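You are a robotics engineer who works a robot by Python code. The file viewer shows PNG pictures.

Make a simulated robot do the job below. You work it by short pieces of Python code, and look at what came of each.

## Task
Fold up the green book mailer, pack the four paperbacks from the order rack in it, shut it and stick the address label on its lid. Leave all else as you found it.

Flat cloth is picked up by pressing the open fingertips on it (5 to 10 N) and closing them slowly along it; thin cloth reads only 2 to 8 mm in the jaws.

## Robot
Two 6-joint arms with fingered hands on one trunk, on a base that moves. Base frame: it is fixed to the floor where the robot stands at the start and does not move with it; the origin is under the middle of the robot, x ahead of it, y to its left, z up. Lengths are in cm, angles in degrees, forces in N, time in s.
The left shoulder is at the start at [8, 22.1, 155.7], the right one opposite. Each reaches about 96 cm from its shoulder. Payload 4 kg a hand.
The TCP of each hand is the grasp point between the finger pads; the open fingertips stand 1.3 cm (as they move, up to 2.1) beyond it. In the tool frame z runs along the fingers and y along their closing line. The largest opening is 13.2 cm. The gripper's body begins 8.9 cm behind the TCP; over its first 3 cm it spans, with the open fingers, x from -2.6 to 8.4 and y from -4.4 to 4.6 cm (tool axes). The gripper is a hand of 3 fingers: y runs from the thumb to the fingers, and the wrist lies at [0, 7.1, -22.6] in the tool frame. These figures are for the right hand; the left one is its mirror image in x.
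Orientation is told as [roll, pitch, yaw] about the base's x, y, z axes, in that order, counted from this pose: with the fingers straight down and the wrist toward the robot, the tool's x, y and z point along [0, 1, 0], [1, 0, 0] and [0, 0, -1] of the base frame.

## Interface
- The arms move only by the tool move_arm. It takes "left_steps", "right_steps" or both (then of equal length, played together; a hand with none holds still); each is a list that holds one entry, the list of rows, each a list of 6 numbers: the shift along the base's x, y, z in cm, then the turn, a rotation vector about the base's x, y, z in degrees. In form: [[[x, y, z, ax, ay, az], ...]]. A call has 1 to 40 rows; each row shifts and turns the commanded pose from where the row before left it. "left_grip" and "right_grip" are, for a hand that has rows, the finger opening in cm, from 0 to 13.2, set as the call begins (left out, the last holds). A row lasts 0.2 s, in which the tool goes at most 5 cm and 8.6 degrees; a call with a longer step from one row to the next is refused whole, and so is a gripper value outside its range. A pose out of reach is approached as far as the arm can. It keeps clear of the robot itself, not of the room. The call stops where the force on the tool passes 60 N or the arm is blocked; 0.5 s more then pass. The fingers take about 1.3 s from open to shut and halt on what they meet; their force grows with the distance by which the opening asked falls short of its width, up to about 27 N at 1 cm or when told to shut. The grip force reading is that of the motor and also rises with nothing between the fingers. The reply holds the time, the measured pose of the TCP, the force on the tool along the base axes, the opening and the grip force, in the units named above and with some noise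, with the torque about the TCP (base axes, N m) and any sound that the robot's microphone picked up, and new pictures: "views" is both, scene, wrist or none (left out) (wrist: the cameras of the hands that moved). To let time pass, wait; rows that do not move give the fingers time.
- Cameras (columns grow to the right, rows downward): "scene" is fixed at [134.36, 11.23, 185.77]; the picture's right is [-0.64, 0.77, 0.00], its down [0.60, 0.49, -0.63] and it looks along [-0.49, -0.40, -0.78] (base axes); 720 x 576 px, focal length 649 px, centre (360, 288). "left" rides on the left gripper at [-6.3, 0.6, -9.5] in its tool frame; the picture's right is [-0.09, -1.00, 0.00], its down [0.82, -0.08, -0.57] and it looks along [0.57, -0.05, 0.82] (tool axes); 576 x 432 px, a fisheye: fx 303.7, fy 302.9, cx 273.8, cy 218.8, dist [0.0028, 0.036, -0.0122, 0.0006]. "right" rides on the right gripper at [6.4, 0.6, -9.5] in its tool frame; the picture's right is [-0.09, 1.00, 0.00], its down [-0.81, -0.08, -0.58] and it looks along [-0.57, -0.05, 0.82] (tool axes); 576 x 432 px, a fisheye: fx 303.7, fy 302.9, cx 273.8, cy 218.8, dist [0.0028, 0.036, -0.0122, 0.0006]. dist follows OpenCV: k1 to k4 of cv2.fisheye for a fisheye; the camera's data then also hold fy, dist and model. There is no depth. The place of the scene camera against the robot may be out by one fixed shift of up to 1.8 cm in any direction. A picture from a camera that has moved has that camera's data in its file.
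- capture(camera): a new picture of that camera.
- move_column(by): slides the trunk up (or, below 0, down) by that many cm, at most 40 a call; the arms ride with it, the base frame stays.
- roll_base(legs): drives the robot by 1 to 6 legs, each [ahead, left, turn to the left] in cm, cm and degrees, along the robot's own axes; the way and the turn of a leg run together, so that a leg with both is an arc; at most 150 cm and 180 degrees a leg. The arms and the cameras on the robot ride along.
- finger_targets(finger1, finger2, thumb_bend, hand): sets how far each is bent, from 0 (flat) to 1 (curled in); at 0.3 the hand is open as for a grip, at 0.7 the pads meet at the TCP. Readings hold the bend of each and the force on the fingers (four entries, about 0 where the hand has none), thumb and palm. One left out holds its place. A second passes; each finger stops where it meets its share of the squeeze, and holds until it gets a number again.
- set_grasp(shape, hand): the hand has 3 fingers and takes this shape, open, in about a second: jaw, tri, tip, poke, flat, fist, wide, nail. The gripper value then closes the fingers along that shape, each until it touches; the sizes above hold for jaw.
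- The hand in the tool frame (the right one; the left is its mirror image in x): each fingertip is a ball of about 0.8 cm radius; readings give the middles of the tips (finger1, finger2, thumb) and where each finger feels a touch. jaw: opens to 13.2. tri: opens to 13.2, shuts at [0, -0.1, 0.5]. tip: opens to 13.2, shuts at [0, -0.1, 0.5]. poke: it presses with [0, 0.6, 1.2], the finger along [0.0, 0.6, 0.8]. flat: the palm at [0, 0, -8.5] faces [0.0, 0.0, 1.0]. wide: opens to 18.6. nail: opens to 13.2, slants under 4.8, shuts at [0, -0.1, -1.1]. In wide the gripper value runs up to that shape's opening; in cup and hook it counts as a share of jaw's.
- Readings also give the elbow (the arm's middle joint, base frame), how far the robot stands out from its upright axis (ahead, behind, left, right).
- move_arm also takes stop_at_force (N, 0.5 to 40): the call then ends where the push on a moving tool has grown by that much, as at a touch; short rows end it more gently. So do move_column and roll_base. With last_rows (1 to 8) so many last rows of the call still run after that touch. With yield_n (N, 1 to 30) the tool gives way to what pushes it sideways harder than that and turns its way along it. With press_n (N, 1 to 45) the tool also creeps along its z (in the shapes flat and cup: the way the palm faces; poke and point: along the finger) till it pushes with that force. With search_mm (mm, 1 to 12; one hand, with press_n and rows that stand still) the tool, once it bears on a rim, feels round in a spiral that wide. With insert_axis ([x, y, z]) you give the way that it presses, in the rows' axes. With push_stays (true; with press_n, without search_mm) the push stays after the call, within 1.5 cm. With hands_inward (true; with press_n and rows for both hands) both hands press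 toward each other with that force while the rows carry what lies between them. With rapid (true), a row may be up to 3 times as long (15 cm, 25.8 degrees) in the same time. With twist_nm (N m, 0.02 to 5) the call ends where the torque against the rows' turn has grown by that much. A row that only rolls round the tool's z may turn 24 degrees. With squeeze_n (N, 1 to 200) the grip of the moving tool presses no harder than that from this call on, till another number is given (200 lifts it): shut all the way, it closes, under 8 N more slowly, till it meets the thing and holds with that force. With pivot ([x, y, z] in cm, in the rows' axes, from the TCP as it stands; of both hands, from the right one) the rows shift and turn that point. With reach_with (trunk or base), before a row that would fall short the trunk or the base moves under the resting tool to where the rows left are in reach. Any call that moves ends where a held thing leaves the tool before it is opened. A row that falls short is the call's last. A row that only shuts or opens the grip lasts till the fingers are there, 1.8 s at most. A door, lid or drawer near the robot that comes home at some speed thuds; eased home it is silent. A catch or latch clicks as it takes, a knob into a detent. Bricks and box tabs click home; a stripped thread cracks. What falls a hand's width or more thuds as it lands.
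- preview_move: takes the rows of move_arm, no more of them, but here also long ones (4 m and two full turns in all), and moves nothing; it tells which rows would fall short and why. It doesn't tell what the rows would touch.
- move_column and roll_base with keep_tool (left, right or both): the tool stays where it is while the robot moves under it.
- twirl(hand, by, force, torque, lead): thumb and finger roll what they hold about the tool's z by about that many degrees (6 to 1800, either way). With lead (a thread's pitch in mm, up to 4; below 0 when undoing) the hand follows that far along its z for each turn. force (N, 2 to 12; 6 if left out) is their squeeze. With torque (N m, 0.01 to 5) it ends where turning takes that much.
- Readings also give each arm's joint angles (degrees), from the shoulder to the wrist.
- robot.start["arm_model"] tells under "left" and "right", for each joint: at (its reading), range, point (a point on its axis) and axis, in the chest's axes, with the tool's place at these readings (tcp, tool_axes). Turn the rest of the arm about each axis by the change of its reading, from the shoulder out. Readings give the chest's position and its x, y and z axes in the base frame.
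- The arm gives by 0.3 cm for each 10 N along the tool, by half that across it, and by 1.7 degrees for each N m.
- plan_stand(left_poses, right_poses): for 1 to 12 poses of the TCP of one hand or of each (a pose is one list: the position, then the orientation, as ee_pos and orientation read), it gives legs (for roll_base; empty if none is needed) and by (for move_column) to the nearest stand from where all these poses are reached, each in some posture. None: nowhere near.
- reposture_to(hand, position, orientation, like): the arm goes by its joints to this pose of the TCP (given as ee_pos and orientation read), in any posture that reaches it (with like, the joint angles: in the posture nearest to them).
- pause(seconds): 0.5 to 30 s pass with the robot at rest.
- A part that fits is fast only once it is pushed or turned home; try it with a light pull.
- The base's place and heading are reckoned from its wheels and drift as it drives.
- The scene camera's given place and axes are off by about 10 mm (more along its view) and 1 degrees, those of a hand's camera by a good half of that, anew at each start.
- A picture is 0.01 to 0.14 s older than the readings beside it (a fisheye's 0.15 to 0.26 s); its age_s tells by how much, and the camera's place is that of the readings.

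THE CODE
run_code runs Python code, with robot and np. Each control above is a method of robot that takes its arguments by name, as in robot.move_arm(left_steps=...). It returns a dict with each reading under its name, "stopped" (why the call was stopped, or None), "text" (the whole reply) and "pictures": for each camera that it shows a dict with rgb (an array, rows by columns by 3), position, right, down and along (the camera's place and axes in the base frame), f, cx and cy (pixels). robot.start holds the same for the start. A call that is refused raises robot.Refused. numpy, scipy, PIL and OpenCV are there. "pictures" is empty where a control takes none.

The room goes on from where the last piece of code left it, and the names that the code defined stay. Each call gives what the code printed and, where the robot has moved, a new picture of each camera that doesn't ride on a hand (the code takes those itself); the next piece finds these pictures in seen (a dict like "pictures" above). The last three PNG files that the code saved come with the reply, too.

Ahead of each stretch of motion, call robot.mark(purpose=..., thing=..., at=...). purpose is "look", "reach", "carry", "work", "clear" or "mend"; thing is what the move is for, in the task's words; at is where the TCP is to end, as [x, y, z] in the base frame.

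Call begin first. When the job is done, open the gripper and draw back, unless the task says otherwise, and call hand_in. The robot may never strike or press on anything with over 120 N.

Request:
begin()

```text
The code runs in /workdir/runs/start0.
clock: 0.0
left_ee_pos: [60.04, 22.06, 94.32]
left_orientation: [0.1, 0.0, -0.1]
left_contact_force: [0.0, 0.2, 0.6]
left_wrist_torque: [0.01, 0.0, -0.01]
left_width: 13.18
left_finger_force: 0.0
left_shape: jaw
left_bend: [0.3, 0.3, 0.3]
left_finger forces: [0.1, 0.0, 0.1, 0.0, 0.1, 0.0]
left_fingertips: [[-1.13, 7.41, 0.49], [1.2, 7.39, 0.58], [-0.04, -7.48, 0.29]]
left_joint angles: [0.0, 39.3, 0.0, 36.3, 0.0, -115.6, 0.0]
left_elbow: [34.62, 21.95, 129.25]
right_ee_pos: [21.51, -62.45, 94.14]
right_orientation: [0.1, 0.2, -0.1]
right_contact_force: [0.2, -0.4, -0.2]
right_wrist_torque: [0.03, 0.05, 0.0]
right_width: 13.19
right_finger_force: 0.0
right_shape: jaw
right_bend: [0.3, 0.3, 0.3]
right_finger forces: [0.0, 0.1, 0.1, 0.0, 0.0, 0.0]
right_fingertips: [[1.23, 7.36, 0.5], [-1.19, 7.42, 0.54], [0.03, -7.49, 0.37]]
right_joint angles: [63.3, 10.9, 0.0, 80.9, -37.1, -108.2, -70.0]
right_elbow: [12.89, -31.81, 119.68]
trunk travel left (down, up): [-81.0, 3.0]
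robot x, y, heading: [0.27, 0.01, -0.0]
stands out: [72.7, 29.0, 29.1, 67.4]
chest position: [0.36, -0.21, 155.71]
chest axes: [[1.0, 0.0, -0.0024], [0.0, 1.0, 0.0009], [0.0024, -0.0009, 1.0]]
at 0 s; pictures: scene
```

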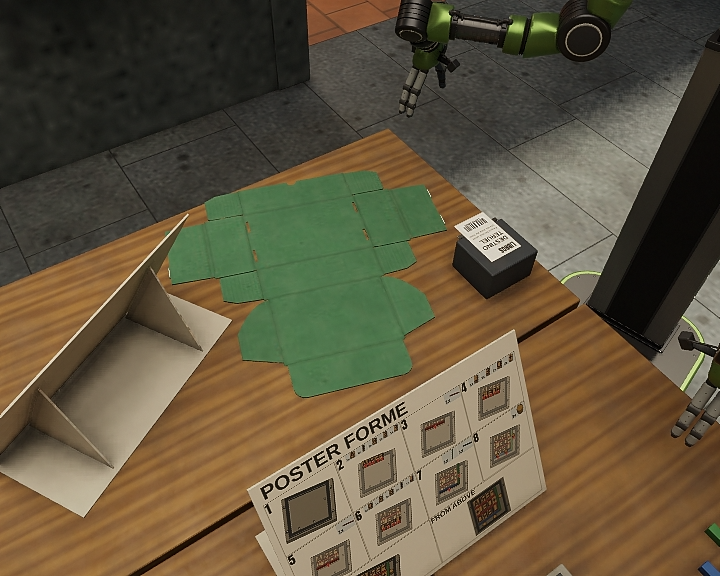

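```python
import numpy as np, cv2
from PIL import Image
print(robot.start.keys())
print(robot.start.get('arm_model'))
for c in ['scene','left','right']:
    r=robot.capture(camera=c)
    p=r['pictures'][c]
    print(c,{k:v for k,v in p.items() if k!='rgb'})
    im=Image.fromarray(p['rgb'])
    im=im.resize((im.width*2,im.height*2),Image.LANCZOS)
    im.save(f'{c}0.png')
```

```text
dict_keys(['stopped', 'text', 'clock', 'left_ee_pos', 'left_orientation', 'left_contact_force', 'left_wrist_torque', 'left_width', 'left_finger_force', 'left_shape', 'left_bend', 'left_finger forces', 'left_fingertips', 'left_joint angles', 'left_elbow', 'right_ee_pos', 'right_orientation', 'right_contact_force', 'right_wrist_torque', 'right_width', 'right_finger_force', 'right_shape', 'right_bend', 'right_finger forces', 'right_fingertips', 'right_joint angles', 'right_elbow', 'trunk travel left (down, up)', 'robot x, y, heading', 'stands out', 'chest position', 'chest axes', 'pictures', 'arm_model'])
{'left': {'at': [0.0, 39.34, 0.0, 36.28, 0.0, -115.59, 0.0], 'range': [[-107.0, 107.0], [-66.0, 124.0], [0.0, 0.0], [2.0, 147.0], [-164.0, 164.0], [-115.0, 115.0], [-172.0, 172.0]], 'point': [[7.6, 22.24, 10.37], [7.63, 22.23, 0.01], [14.78, 22.22, -8.67], [34.4, 22.2, -26.52], [44.07, 22.2, -32.89], [66.61, 22.19, -38.61], [62.13, 22.19, -43.98]], 'axis': [[-0.0024, 0.0009, 1.0], [0.0, -1.0, 0.0009], [0.0, 0.0, 0.0], [0.0, -1.0, 0.0009], [-0.9693, 0.0002, 0.246], [0.0, -1.0, 0.0009], [0.6405, 0.0007, 0.768]], 'slides': [False, False, False, False, False, False, False], 'tcp': [59.61, 22.17, -61.19], 'tool_axes': [[0.0, 1.0, -0.0009], [1.0, 0.0, 0.003], [0.003, -0.0009, -1.0]]}, 'right': {'at': [63.26, 10.86, 0.0, 80.93, -37.1, -108.22, -70.0], 'range': [[-107.0, 107.0], [-66.0, 124.0], [0.0, 0.0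], [2.0, 147.0], [-164.0, 164.0], [-115.0, 115.0], [-172.0, 172.0]], 'point': [[7.6, -21.93, 10.41], [7.63, -21.94, 0.05], [8.61, -23.84, -10.99], [12.57, -31.61, -36.04], [17.55, -41.49, -39.47], [28.01, -62.25, -38.7], [23.53, -62.25, -44.08]], 'axis': [[0.0024, -0.0009, -1.0], [-0.8931, -0.4499, -0.0017], [0.0, 0.0, 0.0], [-0.8931, -0.4499, -0.0017], [0.4496, -0.8926, 0.0332], [-0.7222, -0.3414, 0.6016], [-0.6399, -0.0006, -0.7685]], 'slides': [False, False, False, False, False, False, False], 'tcp': [21.02, -62.27, -61.29], 'tool_axes': [[0.0001, 1.0, -0.0009], [1.0, -0.0001, 0.0038], [0.0038, -0.0009, -1.0]]}}
scene {'position': array([134.36,  11.23, 185.77]), 'right': array([-0.638,  0.77 ,  0.   ]), 'down': array([ 0.5974,  0.495 , -0.631 ]), 'along': array([-0.4859, -0.4026, -0.7758]), 'f': 649.4, 'cx': 360.0, 'cy': 288.0, 'age_s': 0.077}
left {'position': array([ 60.5 ,  15.69, 103.79]), 'right': array([-0.9957, -0.0924,  0.0013]), 'down': array([-0.0749,  0.8148,  0.5748]), 'along': array([-0.0542,  0.5723, -0.8182]), 'f': 303.7, 'cx': 273.8, 'cy': 218.8, 'fy': 302.9, 'dist': array([ 0.0028,  0.036 , -0.0122,  0.0006]), 'model': 'fisheye', 'age_s': 0.242}
right {'position': array([ 22.17, -56.03, 103.79]), 'right': array([ 0.9956, -0.0938, -0.0011]), 'down': array([-0.0763, -0.8159,  0.5732]), 'along': array([-0.0546, -0.5706, -0.8195]), 'f': 303.7, 'cx': 273.8, 'cy': 218.8, 'fy': 302.9, 'dist': array([ 0.0028,  0.036 , -0.0122,  0.0006]), 'model': 'fisheye', 'age_s': 0.191}
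at 0 s; pictures: scene0.png, left0.png, right0.png
```

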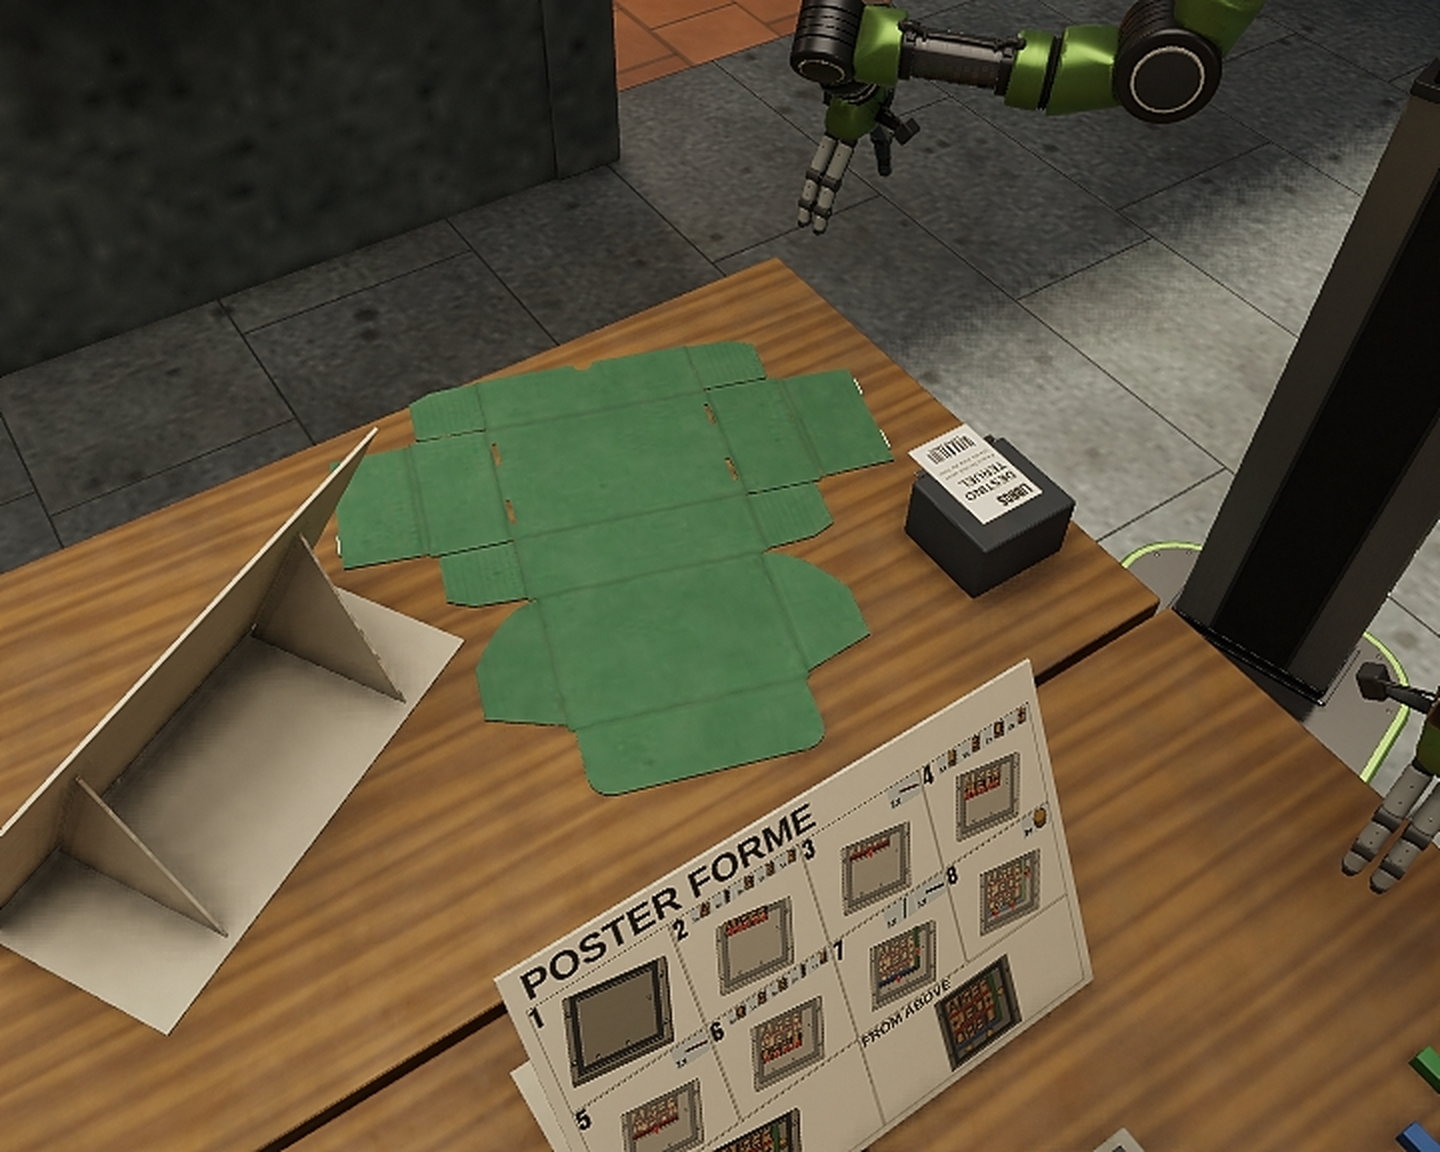

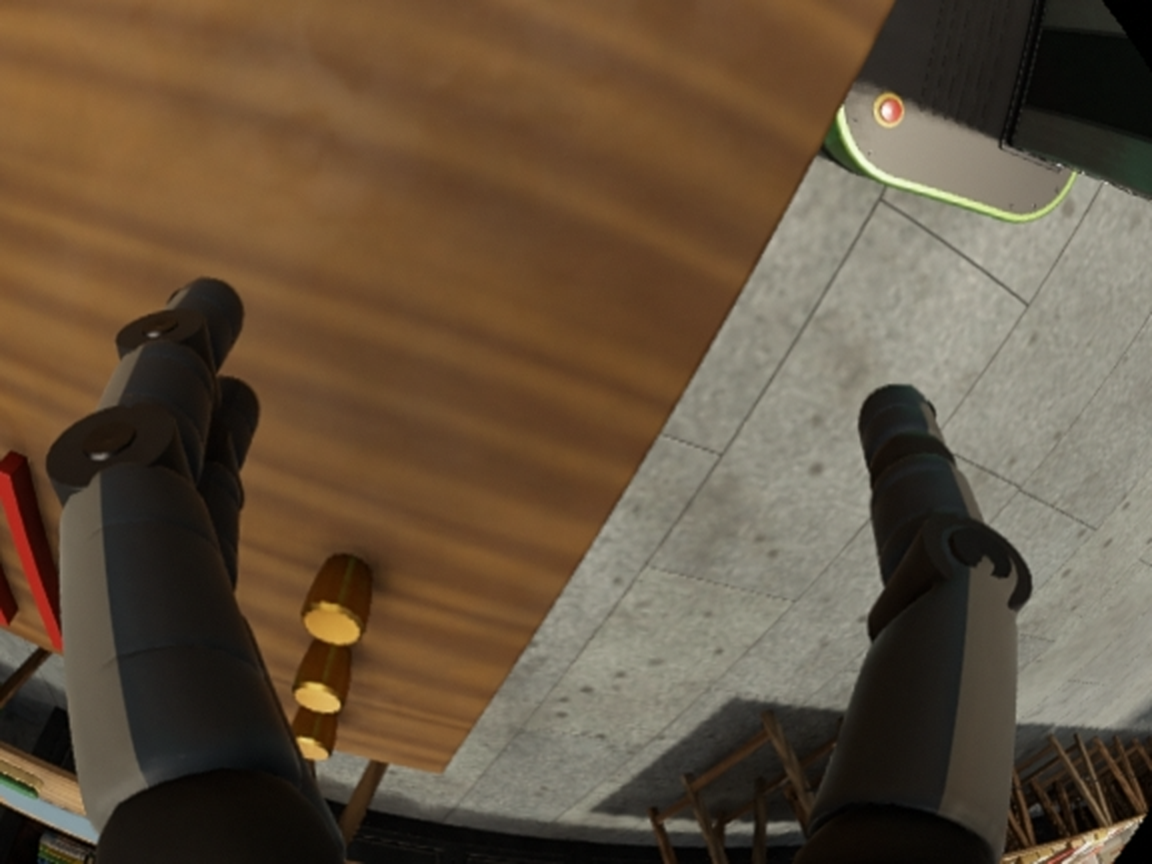

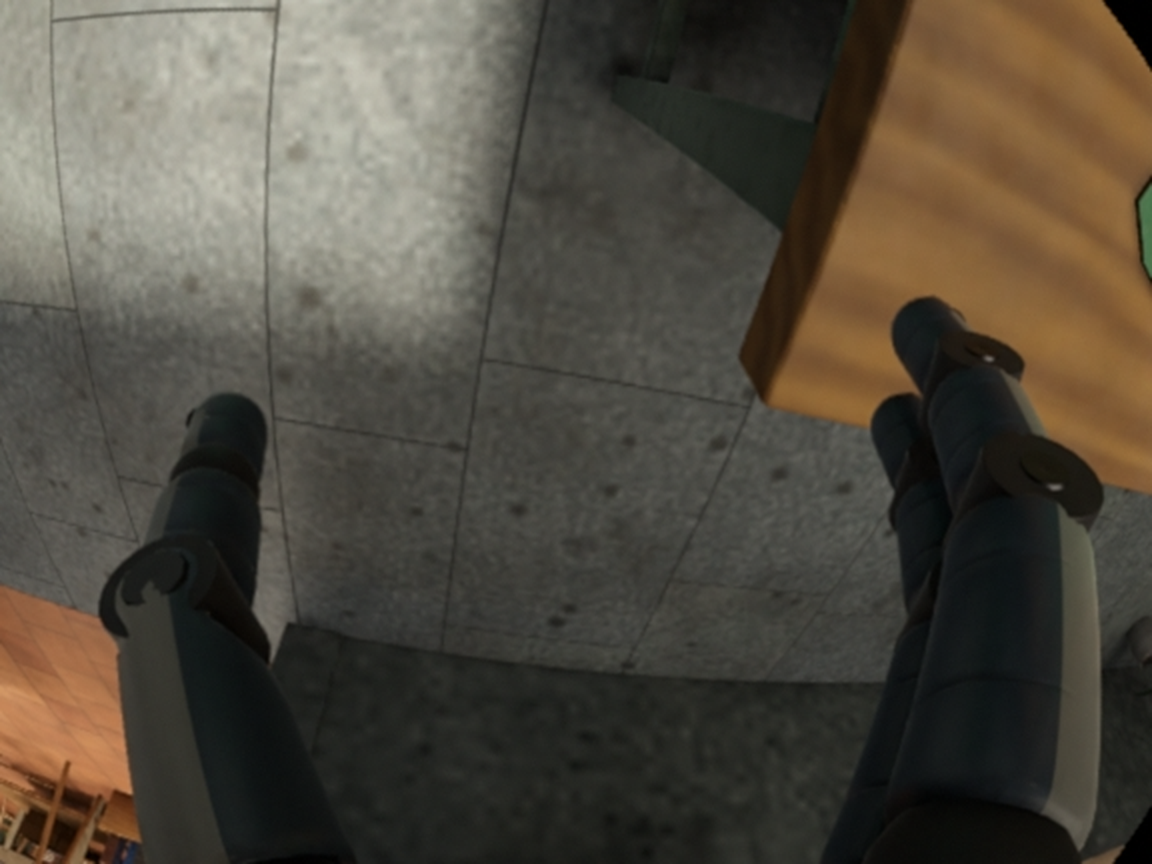

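```python
from scipy.spatial.transform import Rotation as Rot
def ray(p,u,v):
    if p.get('model')=='fisheye':
        K=np.array([[p['f'],0,p['cx']],[0,p['fy'],p['cy']],[0,0,1.]])
        x=(u-p['cx'])/p['f']; y=(v-p['cy'])/p['fy']
        rd=np.hypot(x,y); k=p['dist']
        th=rd
        for i in range(20):
            f=th*(1+k[0]*th**2+k[1]*th**4+k[2]*th**6+k[3]*th**8)-rd
            df=1+3*k[0]*th**2+5*k[1]*th**4+7*k[2]*th**6+9*k[3]*th**8
            th-=f/df
        s=np.sin(th)/max(rd,1e-9)
        d=np.array([x*s,y*s,np.cos(th)])
    else:
        d=np.array([(u-p['cx'])/p['f'],(v-p['cy'])/p['f'],1.])
    w=d[0]*p['right']+d[1]*p['down']+d[2]*p['along']
    return np.array(p['position'],float),w/np.linalg.norm(w)
def onz(p,u,v,z):
    o,d=ray(p,u,v); return o+d*(z-o[2])/d[2]
def proj(p,X):
    X=np.asarray(X,float)-p['position']
    x,y,z=X@p['right'],X@p['down'],X@p['along']
    if p.get('model')=='fisheye':
        r=np.hypot(x,y); th=np.arctan2(r,z); k=p['dist']
        rd=th*(1+k[0]*th**2+k[1]*th**4+k[2]*th**6+k[3]*th**8)
        return np.array([p['cx']+p['f']*rd*x/max(r,1e-9),p['cy']+p['fy']*rd*y/max(r,1e-9)])
    return np.array([p['cx']+p['f']*x/z,p['cy']+p['f']*y/z])
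def tri(obs):
    A=np.zeros((3,3));b=np.zeros(3)
    for p,u,v in obs:
        o,d=ray(p,u,v);M=np.eye(3)-np.outer(d,d);A+=M;b+=M@o
    X=np.linalg.solve(A,b)
    return X,[float(np.linalg.norm(np.cross(X-ray(p,u,v)[0],ray(p,u,v)[1]))) for p,u,v in obs]
P0={c:robot.capture(camera=c)['pictures'][c] for c in ['scene','left','right']}
print(tri([(P0['scene'],777/2,258/2),(P0['right'],767/2,403/2)]))
# scene check with fingertips
for h in ['left','right']:
    pos=np.array(robot.start[h+'_ee_pos'])
    R0=np.array([[0,1,0],[1,0,0],[0,0,-1.]]).T
    for t in robot.start[h+'_fingertips']:
        print(h,proj(P0['scene'],pos+R0@np.array(t))*2)
def avg(cam,n=8):
    ps=[robot.capture(camera=cam)['pictures'][cam] for i in range(n)]
    p=dict(ps[-1]); p['rgb']=np.mean([q['rgb'].astype(float) for q in ps],0).round().astype(np.uint8)
    return p
def crop(p,box,s,name,gam=1.0):
    im=Image.fromarray((255*(p['rgb']/255.)**gam).astype(np.uint8)).crop(box)
    im=im.resize((int(im.width*s),int(im.height*s)),Image.BICUBIC); im.save(name)
S0=avg('scene')
crop(S0,(150,150,470,410),4.5,'c1.png',0.8)
crop(S0,(420,180,560,320),7,'c2.png',0.7)
```

```text
(array([ 28.76532336, -67.23309519,  86.43990392]), [0.09831692509721725, 0.0983169250972456])
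left [1371.88079513  872.89048082]
left [1401.21619353  891.17056894]
left [1457.26027263  751.0225837 ]
right [818.46672674 227.58698438]
right [801.68180021 220.15362702]
right [883.40153437 166.43906801]
at 0 s; pictures: c1.png, c2.png
```

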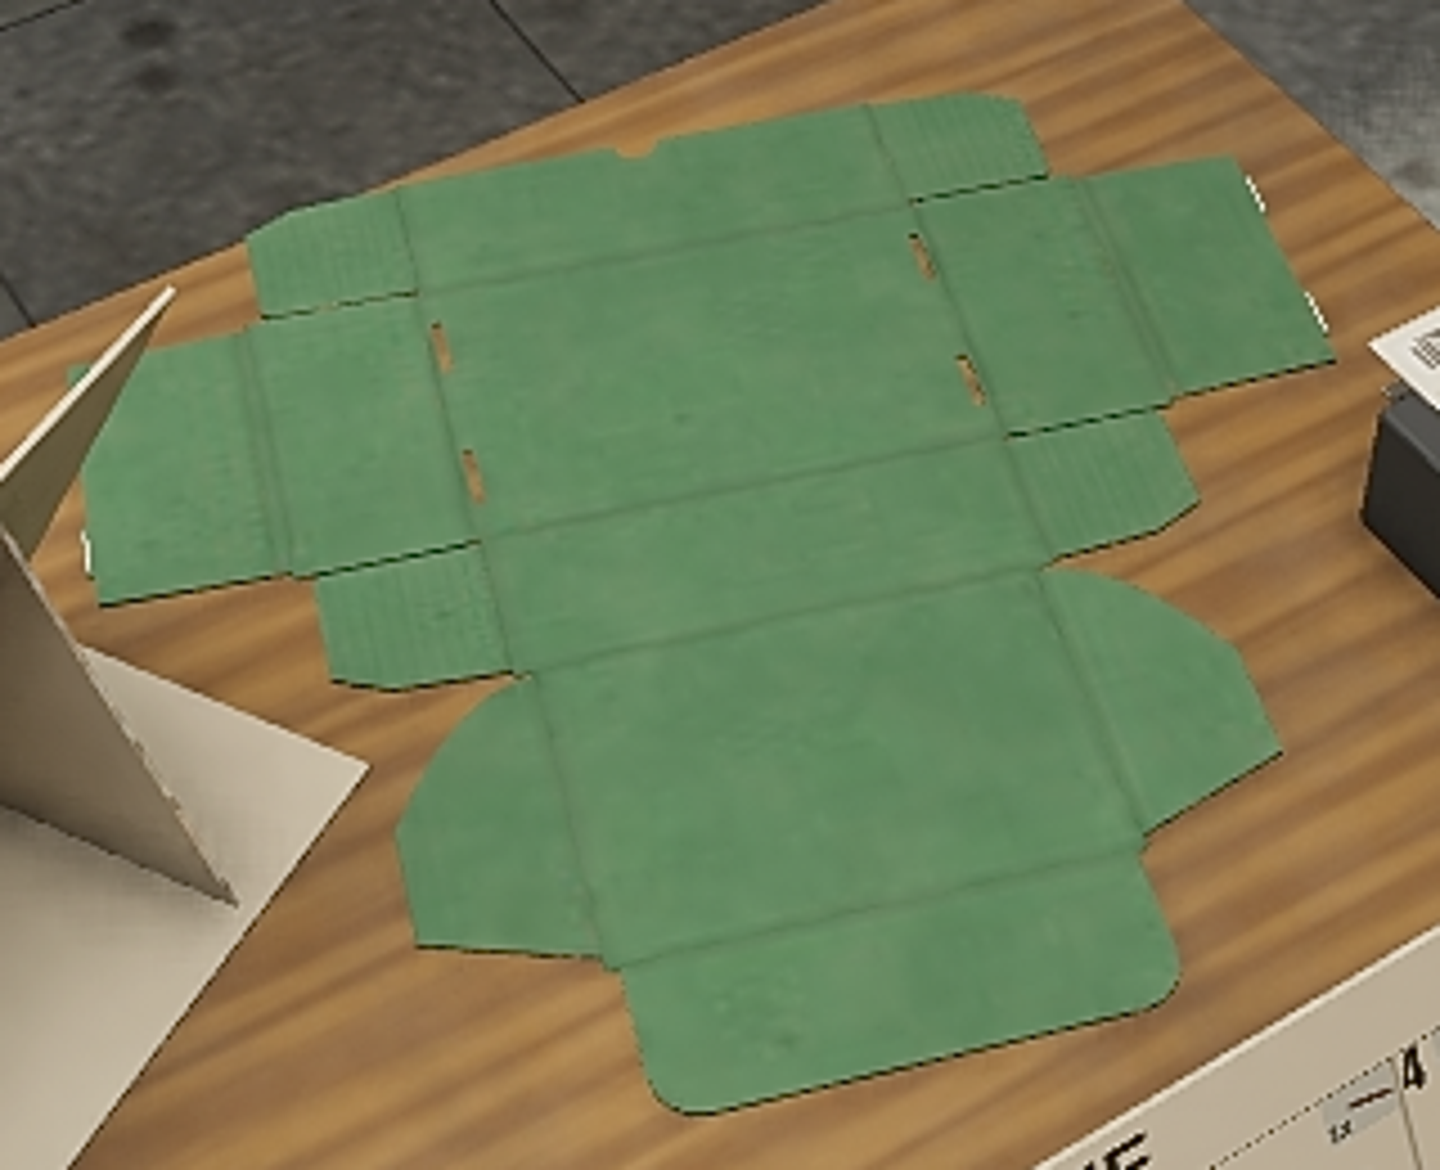

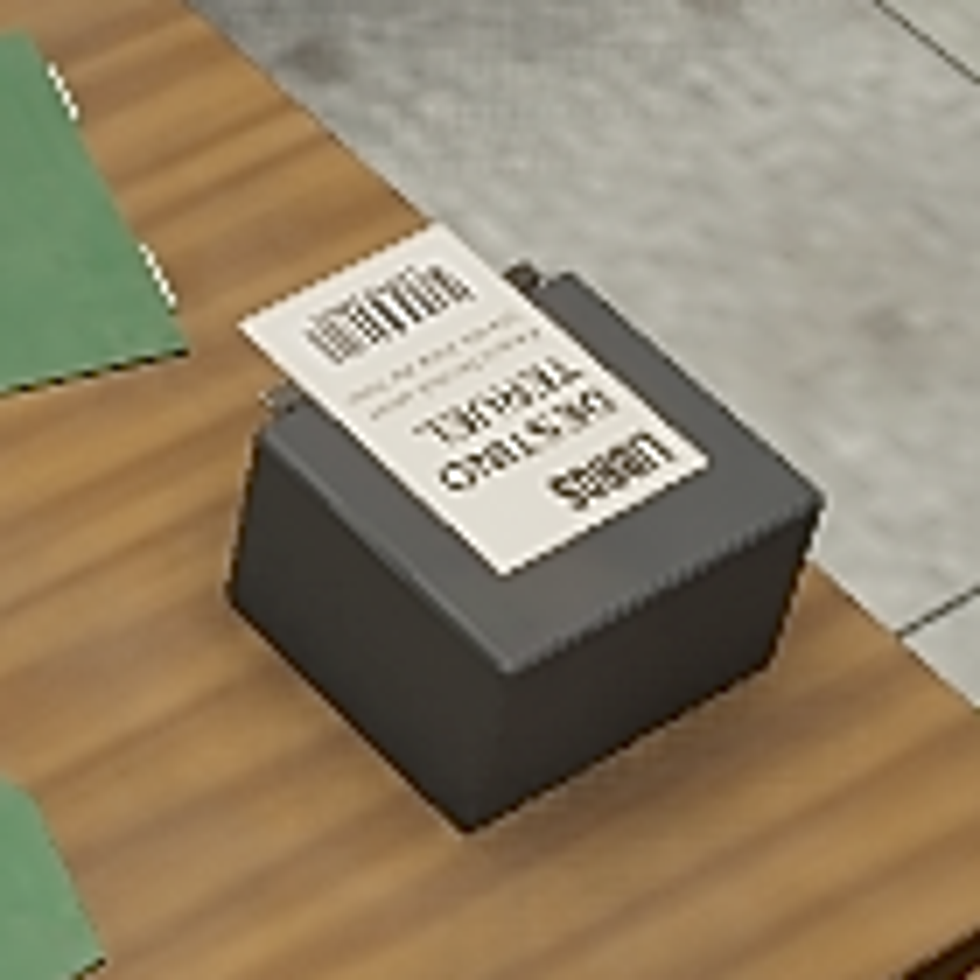

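```python
from PIL import ImageDraw
def projN(p,X):
    X=np.asarray(X,float)-p['position']
    x,y,z=X@p['right'],X@p['down'],X@p['along']
    if p.get('model')=='fisheye':
        r=np.maximum(np.hypot(x,y),1e-9); th=np.arctan2(r,z); k=p['dist']
        rd=th*(1+k[0]*th**2+k[1]*th**4+k[2]*th**6+k[3]*th**8)
        rd=np.where(th>1.4,100,rd)
        return p['cx']+p['f']*rd*x/r,p['cy']+p['fy']*rd*y/r
    return p['cx']+p['f']*x/z,p['cy']+p['f']*y/z
def top(p,z,x0,x1,y0,y1,s,name,grid=10,gam=0.8):
    # picture: right = +x, up = +y
    xs=np.arange(x0,x1,1/s); ys=np.arange(y1,y0,-1/s)
    XX,YY=np.meshgrid(xs,ys)
    u,v=projN(p,np.stack([XX,YY,np.full_like(XX,z)],-1))
    im=cv2.remap(p['rgb'],u.astype(np.float32),v.astype(np.float32),cv2.INTER_CUBIC)
    im=Image.fromarray((255*(im/255.)**gam).astype(np.uint8)); d=ImageDraw.Draw(im)
    if grid:
        for x in np.arange(np.ceil(x0/grid)*grid,x1,grid):
            d.line([((x-x0)*s,0),((x-x0)*s,im.height)],fill=(0,200,255),width=1); d.text(((x-x0)*s+2,2),f'{x:g}',fill=(255,255,0))
        for y in np.arange(np.ceil(y0/grid)*grid,y1,grid):
            d.line([(0,(y1-y)*s),(im.width,(y1-y)*s)],fill=(0,200,255),width=1); d.text((2,(y1-y)*s+2),f'{y:g}',fill=(255,255,0))
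    im.save(name)
top(S0,86.0,10,140,-90,40,10,'t1.png')
```

```text
at 0 s; pictures: t1.png
```

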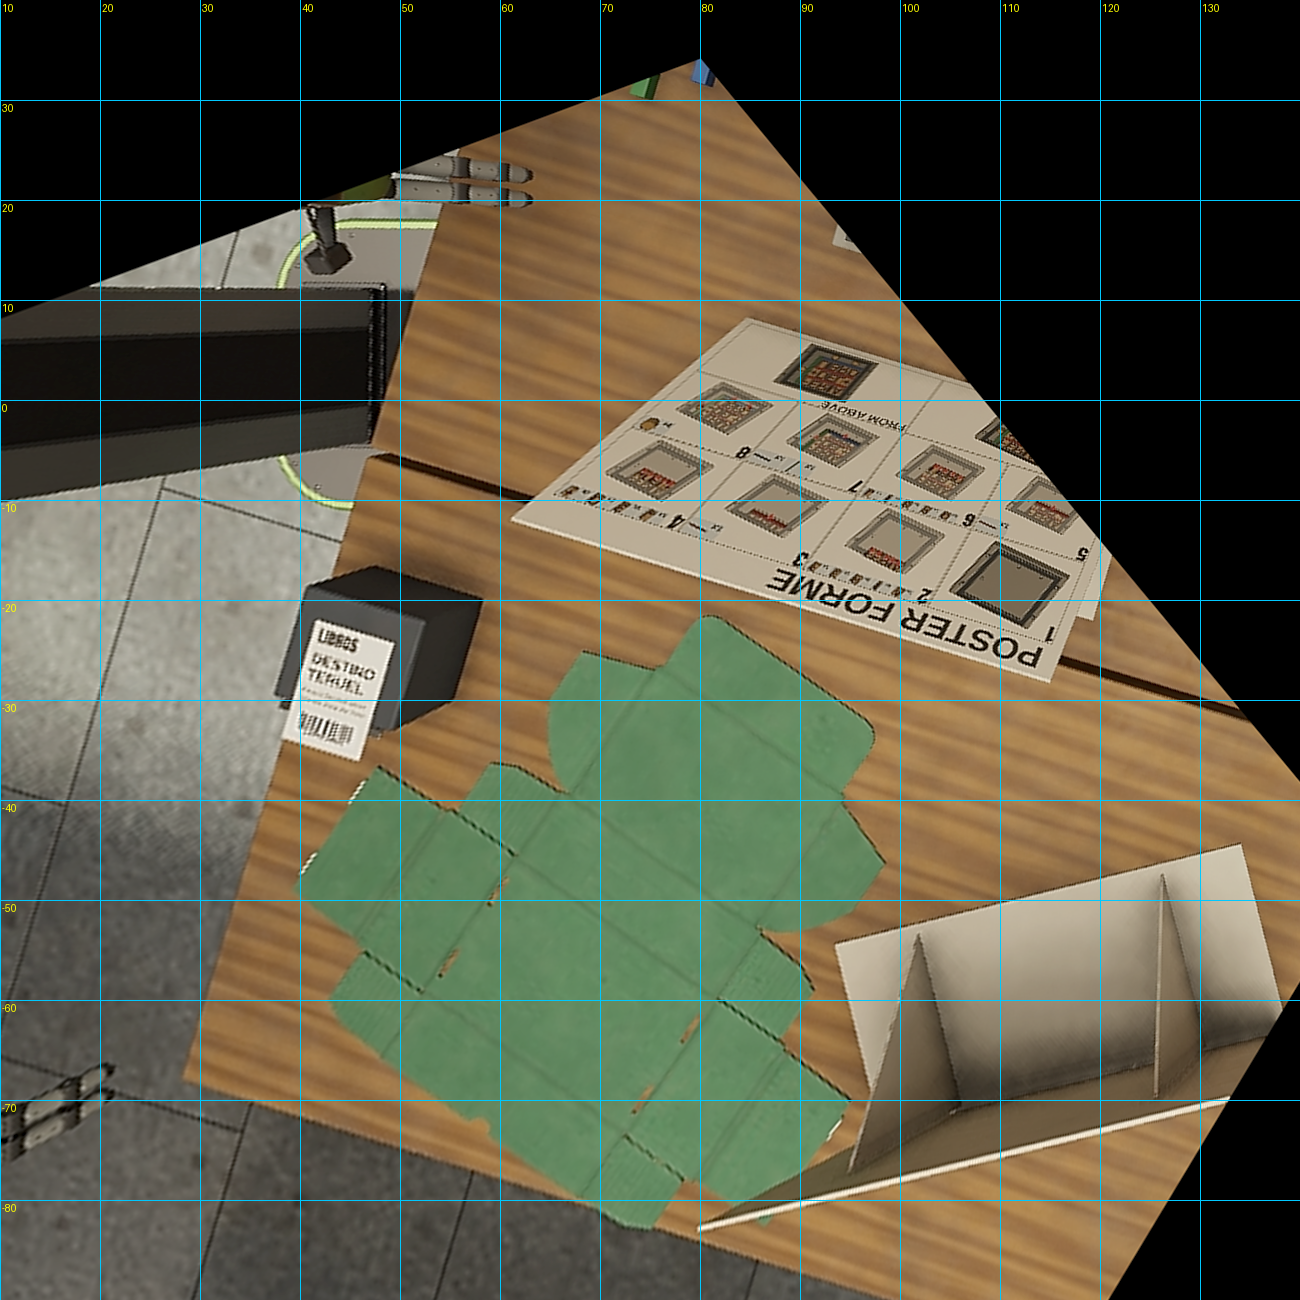

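```python
top(S0,0.0,-160,140,-260,40,4,'t1.png',grid=20,gam=0.5)
R0a=avg('right');L0a=avg('left')
top(R0a,0.0,-160,140,-260,40,4,'t2.png',grid=20,gam=0.5)
crop(R0a,(0,0,576,432),2.4,'c1.png',0.5)
for uv in [(310,80),(0,187),(278,89)]: print(onz(S0,*uv,0))
```

```text
[ -69.03484905 -189.67455241    0.        ]
[  72.6436446 -237.2564162    0.       ]
[ -53.31297647 -196.57192286    0.        ]
at 0 s; pictures: t1.png, t2.png, c1.png
```

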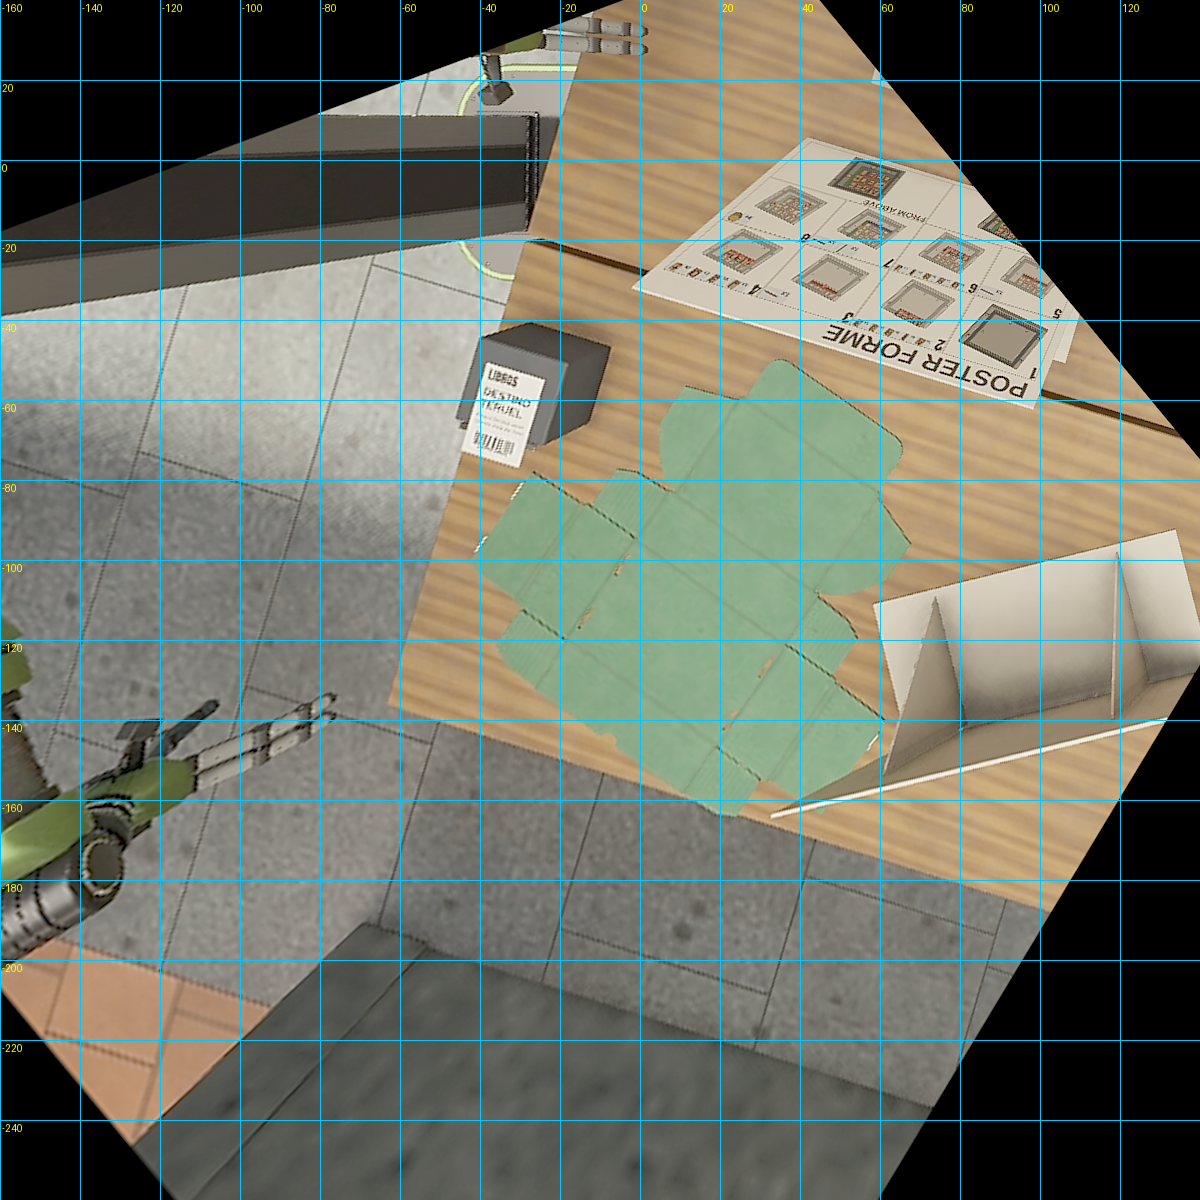

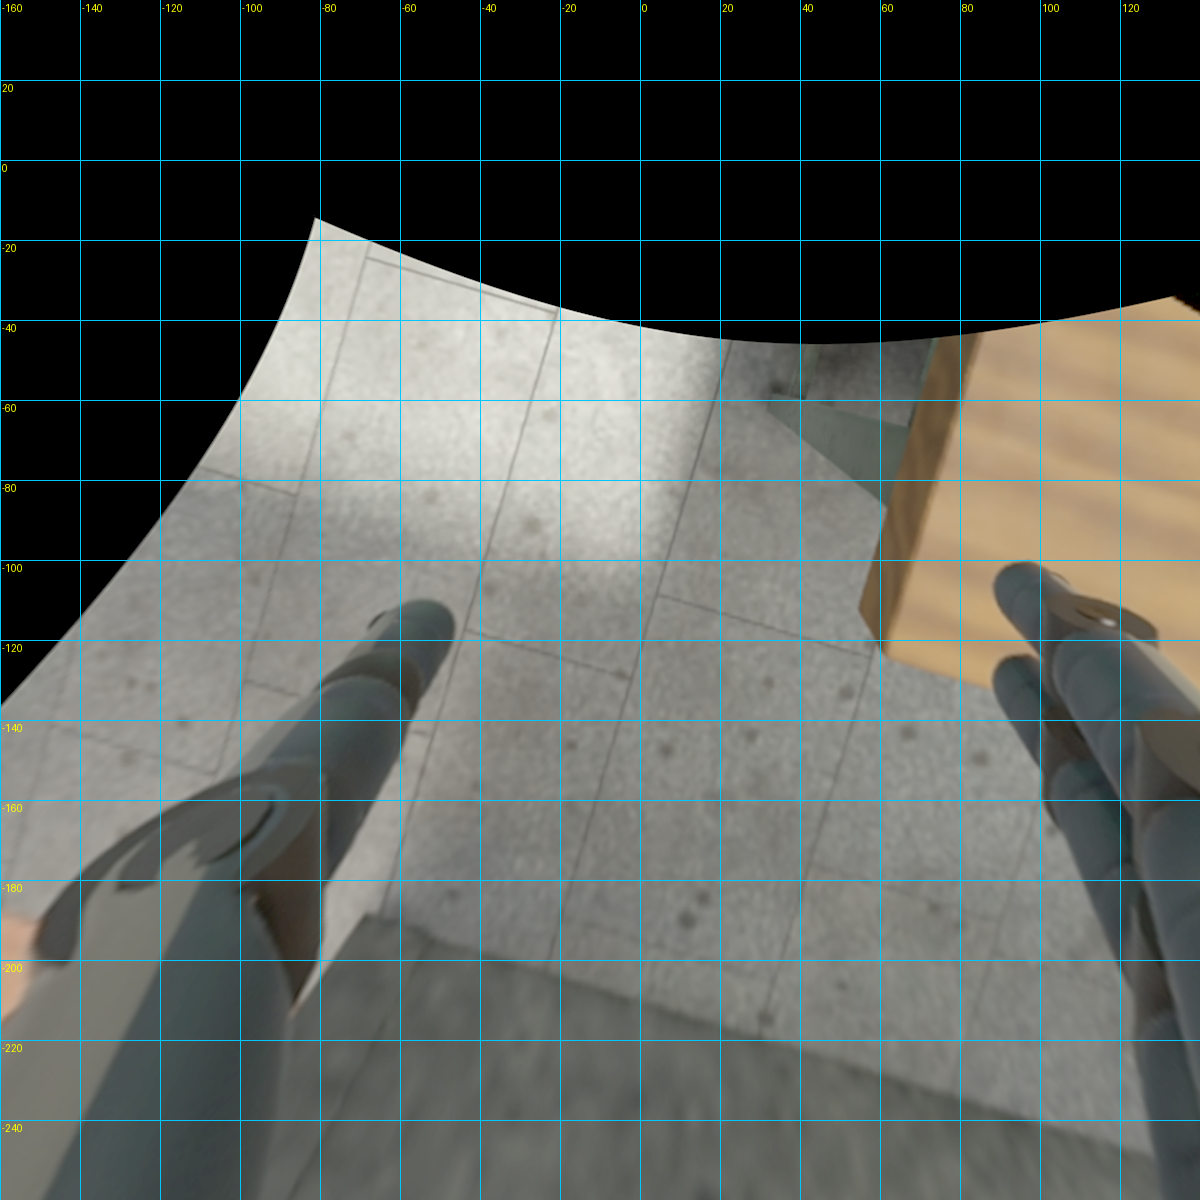

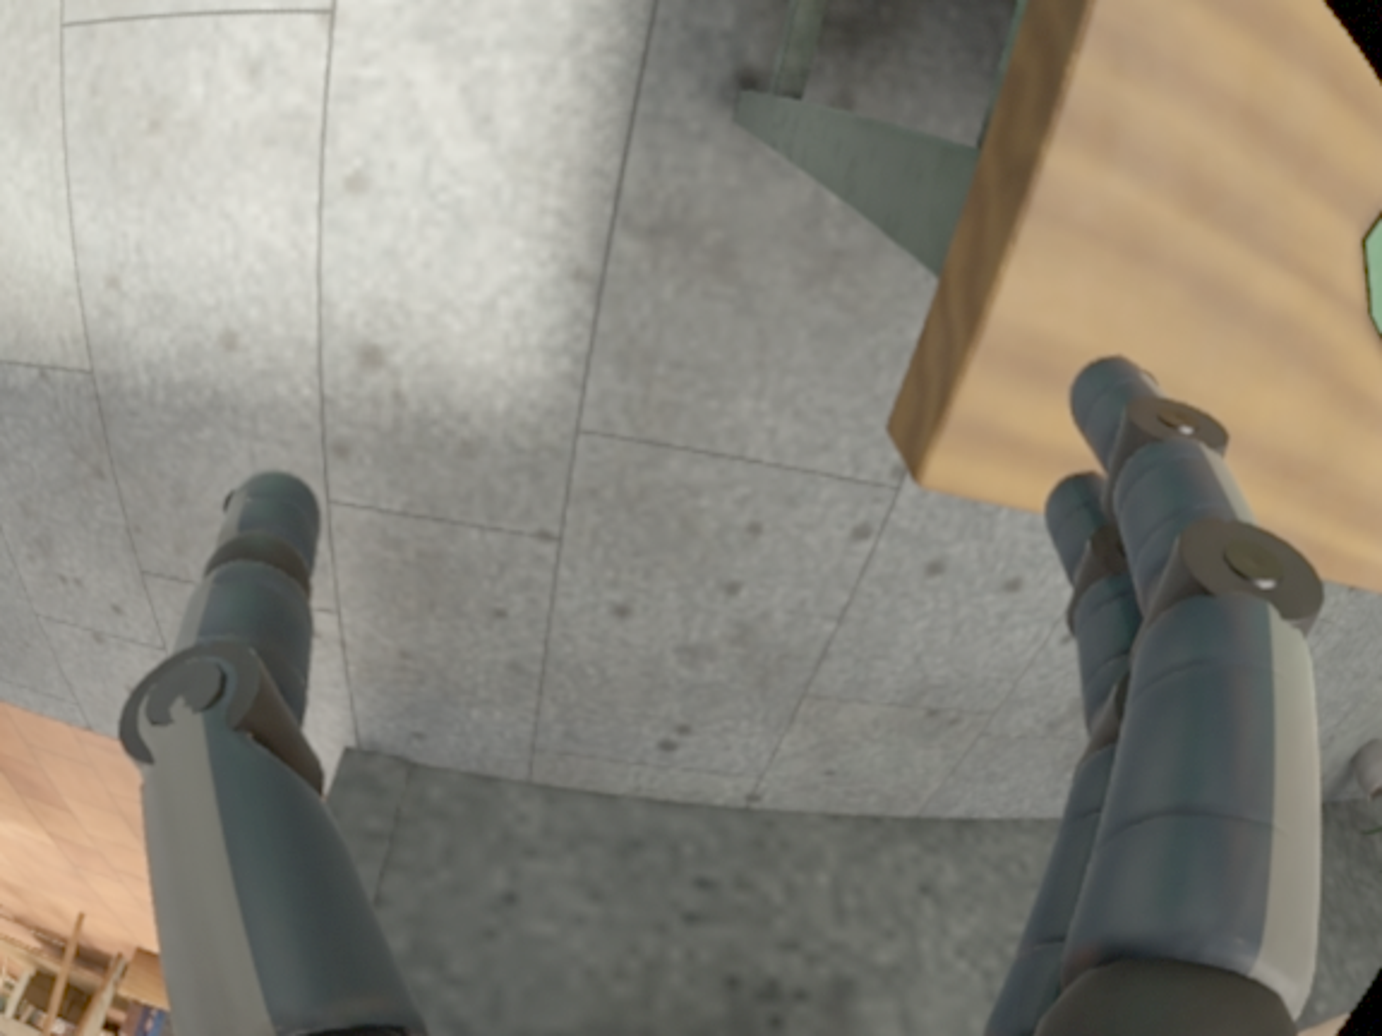

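```python
AM=robot.start['arm_model']
R0=np.array([[0,1,0],[1,0,0],[0,0,-1.]]).T
def Rori(o): return Rot.from_euler('xyz',o,degrees=True).as_matrix()@R0
def oriR(R): return Rot.from_matrix(R@R0.T).as_euler('xyz',degrees=True)
def rotm(ax,deg):
    ax=np.asarray(ax,float); ax=ax/np.linalg.norm(ax); a=np.radians(deg)
    K=np.array([[0,-ax[2],ax[1]],[ax[2],0,-ax[0]],[-ax[1],ax[0],0]])
    return np.eye(3)+np.sin(a)*K+(1-np.cos(a))*K@K
JI=[0,1,3,4,5,6]
def fk(h,q,full=False):
    m=AM[h];R=np.eye(3);t=np.zeros(3);pts=[];axs=[]
    for i in JI:
        p=np.array(m['point'][i]);a=np.array(m['axis'][i])
        pts.append(R@p+t);axs.append(R@a/np.linalg.norm(a))
        Ri=rotm(a,q[i]-m['at'][i]);ti=p-Ri@p
        t=R@ti+t;R=R@Ri
    P=R@np.array(m['tcp'])+t;RR=R@np.array(m['tool_axes']).T
    return (P,RR,np.array(pts),np.array(axs)) if full else (P,RR)
def ik(h,P,R,q0,it=60):
    q=np.array(q0,float);rg=np.array(AM[h]['range'])
    for k in range(it):
        p,r,pts,axs=fk(h,q,True)
        e=np.r_[P-p,Rot.from_matrix(R@r.T).as_rotvec()*20]
        if np.linalg.norm(e)<0.02:break
        J=np.array([np.r_[np.cross(a,p-c),a*20] for a,c in zip(axs,pts)]).T
        dq=J.T@np.linalg.solve(J@J.T+1.0*np.eye(6),e)
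        n=np.abs(dq).max()
        if n>0.4:dq*=0.4/n
        q[JI]+=np.degrees(dq);q=np.clip(q,rg[:,0],rg[:,1])
    return q,np.linalg.norm(e)
def ikall(h,P,R):
    sols=[]
    for j5 in (-120,-50,0,50,120):
        for j6 in (-70,70):
            for j7 in (-110,0,110):
                q,e=ik(h,P,R,[10,20,0,70,j5,j6,j7],40)
                if e<0.1 and not any(np.abs(q-s).max()<3 for s in sols): sols.append(q)
    return sols
np.set_printoptions(precision=1,suppress=True,linewidth=160)
for yaw in range(-180,180,30):
    print(yaw,[s[JI] for s in ikall('right',np.array([50,-15,-62.]),Rori([0,0,yaw]))])
```

```text
-180 [array([ -11.2,   -3.5,   96.6,   -8.8,  -54.2, -166.2])]
-150 [array([  -5.4,   -2.8,   95.9, -161.4,   57.3,  -29.5]), array([ -5.4,  -2.8,  95.9,  18.6, -57.3, 150.4])]
-120 [array([ -1.2,   0.9,  91.8,  35.2, -72.9, 116.7]), array([  -1.3,    0.9,   91.8, -144.8,   72.9,  -63.3])]
-90 [array([  0.1,   6.5,  85.3,  40.1, -91.5,  91.1]), array([   0.1,    6.4,   85.3, -139.9,   91.5,  -88.9])]
-60 [array([  -1.1,   12.2,   77.9,   36.4, -108.3,   67.2]), array([  -1.1,   12.2,   77.9, -143.6,  108.3, -112.8])]
-30 []
0 []
30 []
60 []
90 [array([ -18.4,   10.1,   80.7,  -38.6, -102.4,  -76.3]), array([-18.4,  10.1,  80.7, 141.4, 102.4, 103.7])]
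120 [array([ -18.7,    4.3,   88. ,  -39.2,  -84.6, -100.2]), array([-18.7,   4.2,  88. , 140.8,  84.6,  79.8])]
150 [array([ -16.2,   -0.8,   93.7,  -30.4,  -66.2, -128. ]), array([-16.2,  -0.8,  93.8, 149.6,  66.2,  52. ])]
at 0 s; pictures: none, as the robot has not moved
```

```python
ST=dict(robot.start)
def upd(r):
    for k,v in r.items():
        if k!='pictures': ST[k]=v
    return r
def pose(h): return np.array(ST[h+'_ee_pos'],float),Rori(ST[h+'_orientation'])
def chest(): return np.array(ST['chest position'],float),np.array(ST['chest axes'],float).T
def Rx(a):return rotm([1,0,0],a)
def Ry(a):return rotm([0,1,0],a)
def Rz(a):return rotm([0,0,1],a)
def rv(R):return np.degrees(Rot.from_matrix(R).as_rotvec())
def mkpath(starts,ways,v=4.0,w=7.5):
    # ways: dict hand-> list of (P,R) of the same length ; returns dict hand-> list of poses, one per row
    out={h:[] for h in ways}; cur=dict(starts); n=len(next(iter(ways.values())))
    for i in range(n):
        vi=v[i] if isinstance(v,(list,tuple)) else v
        wi=w[i] if isinstance(w,(list,tuple)) else w
        k=1
        for h in ways:
            P,R=ways[h][i]
            k=max(k,int(np.ceil(np.linalg.norm(P-cur[h][0])/vi-1e-6)),int(np.ceil(np.linalg.norm(rv(R@cur[h][1].T))/wi-1e-6)))
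        for h in ways:
            P,R=ways[h][i];P=np.array(P,float);d=rv(R@cur[h][1].T)
            for j in range(1,k+1):
                out[h].append((cur[h][0]+(P-cur[h][0])*j/k,Rot.from_rotvec(np.radians(d*j/k)).as_matrix()@cur[h][1]))
            cur[h]=(P,R)
    return out
def torows(start,ps):
    rows=[];c=start
    for P,R in ps:
        rows.append([float(x) for x in np.r_[P-c[0],rv(R@c[1].T)]]);c=(P,R)
    return rows
def chk(h,ps,q0=None,ch=None,verbose=True):
    c,A=ch or chest();q=np.array(q0 if q0 is not None else ST[h+'_joint angles'],float);qs=[];es=[]
    for P,R in ps:
        q,e=ik(h,A.T@(P-c),A.T@R,q);qs.append(q);es.append(e)
    qs=np.array(qs)
    if verbose: print(h,'n',len(ps),'maxerr %.2f'%max(es),'min',qs[:,JI].min(0),'max',qs[:,JI].max(0),'end',qs[-1,JI],'maxstep %.0f'%(np.abs(np.diff(qs,axis=0)).max() if len(qs)>1 else 0))
    return qs,np.array(es)
WL=[(np.array([56,23,104.]),Ry(-12)@Rz(-30)@R0),(np.array([44,22,120.]),Ry(-15)@Rz(-90)@R0)]
WR=[(np.array([27,-56,106.]),Ry(-20)@Rz(25)@R0),(np.array([42,-36,120.]),Rz(-20)@Ry(-38)@Rz(90)@R0)]
starts={h:pose(h) for h in ['left','right']}
pp=mkpath(starts,{'left':WL,'right':WR})
for h in pp: chk(h,pp[h])
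print(robot.preview_move(left_steps=[torows(starts['left'],pp['left'])],right_steps=[torows(starts['right'],pp['right'])])['text'])
```

```text
left n 14 maxerr 8.64 min [ -13.4    3.1   51.   -52.5 -115.  -107.1] max [  -0.8   33.2  136.2   -4.6 -115.    -6.1] end [ -13.4    3.1  136.2  -52.5 -115.  -107.1] maxstep 12
right n 14 maxerr 0.00 min [   6.   -14.3   89.4  -48.4 -108.4  -91.6] max [ 62.2   7.6 143.9 -23.6 -99.5 -74.8] end [  6.  -13.2 143.9 -48.4 -99.5 -84.1] maxstep 8
left hand would fall short: row 1, 2, 3, 4, 5, 6, 7, 8, 9, 10, 11, 12, 13, 14 (row 1: joint 5 at its end (1 is at the shoulder); short by 2.1 cm and 6.0 degrees; no clear posture reaches the last pose from here; it does with the base -7.1 cm ahead and -7.1 to the left; it does with the tool turned by [10.0, -11.0, 3.0] degrees about the base axes; with reach_with the robot looks for a place from which the rows are in reach)
left fingertips at the last pose, as now bent (base frame): [[42.9, 14.6, 119.3], [45.2, 14.6, 119.9], [44.0, 29.5, 119.7]]
right fingertips at the last pose, as now bent (base frame): [[43.8, -28.7, 119.0], [45.6, -29.4, 120.5], [39.6, -43.1, 119.8]]
at 0 s; pictures: scene
```

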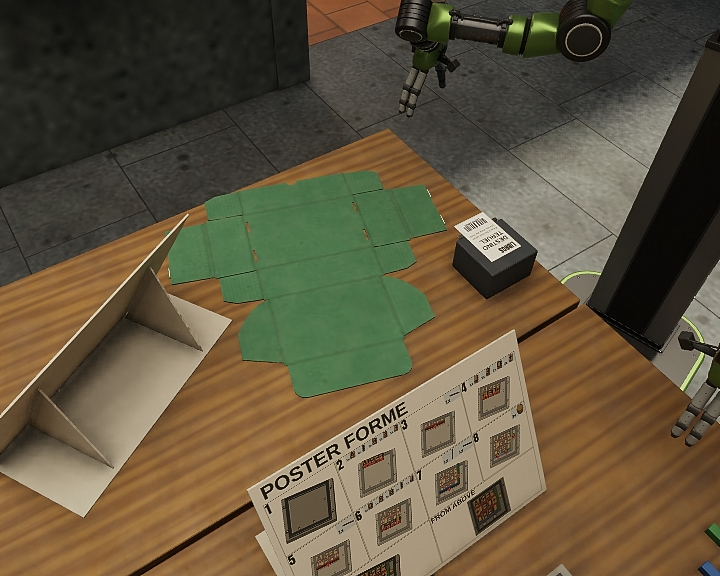

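```python
WL=[(np.array([56,23,100.]),Ry(-22)@Rz(-22)@R0),(np.array([45,26,116.]),Ry(-30)@Rz(-90)@R0)]
WR=[(np.array([27,-56,104.]),Ry(-20)@Rz(25)@R0),(np.array([44,-36,116.]),Rz(-20)@Ry(-40)@Rz(90)@R0)]
starts={h:pose(h) for h in ['left','right']}
pp=mkpath(starts,{'left':WL,'right':WR})
for h in pp: chk(h,pp[h])
print(robot.preview_move(left_steps=[torows(starts['left'],pp['left'])],right_steps=[torows(starts['right'],pp['right'])])['text'])
```

```text
left n 15 maxerr 3.42 min [  -7.2  -11.6   52.4  -43.9 -115.   -90.1] max [ -0.6  31.7 138.1  -3.5 -98.7  -4.2] end [ -6.8 -11.6 138.1 -43.8 -98.7 -90.1] maxstep 12
right n 15 maxerr 0.00 min [   5.2  -16.2   88.7  -48.4 -107.9  -90.2] max [ 62.2   7.6 136.9 -23.2 -92.5 -74.4] end [  5.2 -15.2 136.9 -48.4 -92.5 -75.6] maxstep 8
left hand would fall short: row 1, 2, 3, 4, 5, 6, 7, 8, 9, 10, 11, 12, 13, 14, 15 (row 1: joint 5 at its end (1 is at the shoulder); short by 1.4 cm and 6.0 degrees; another posture of the arm reaches the last pose; with reach_with the robot looks for a place from which the rows are in reach)
left fingertips at the last pose, as now bent (base frame): [[44.1, 18.6, 115.0], [46.2, 18.6, 116.2], [45.1, 33.5, 115.7]]
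right fingertips at the last pose, as now bent (base frame): [[45.8, -28.7, 115.0], [47.6, -29.4, 116.5], [41.6, -43.0, 115.8]]
at 0 s; pictures: scene
```

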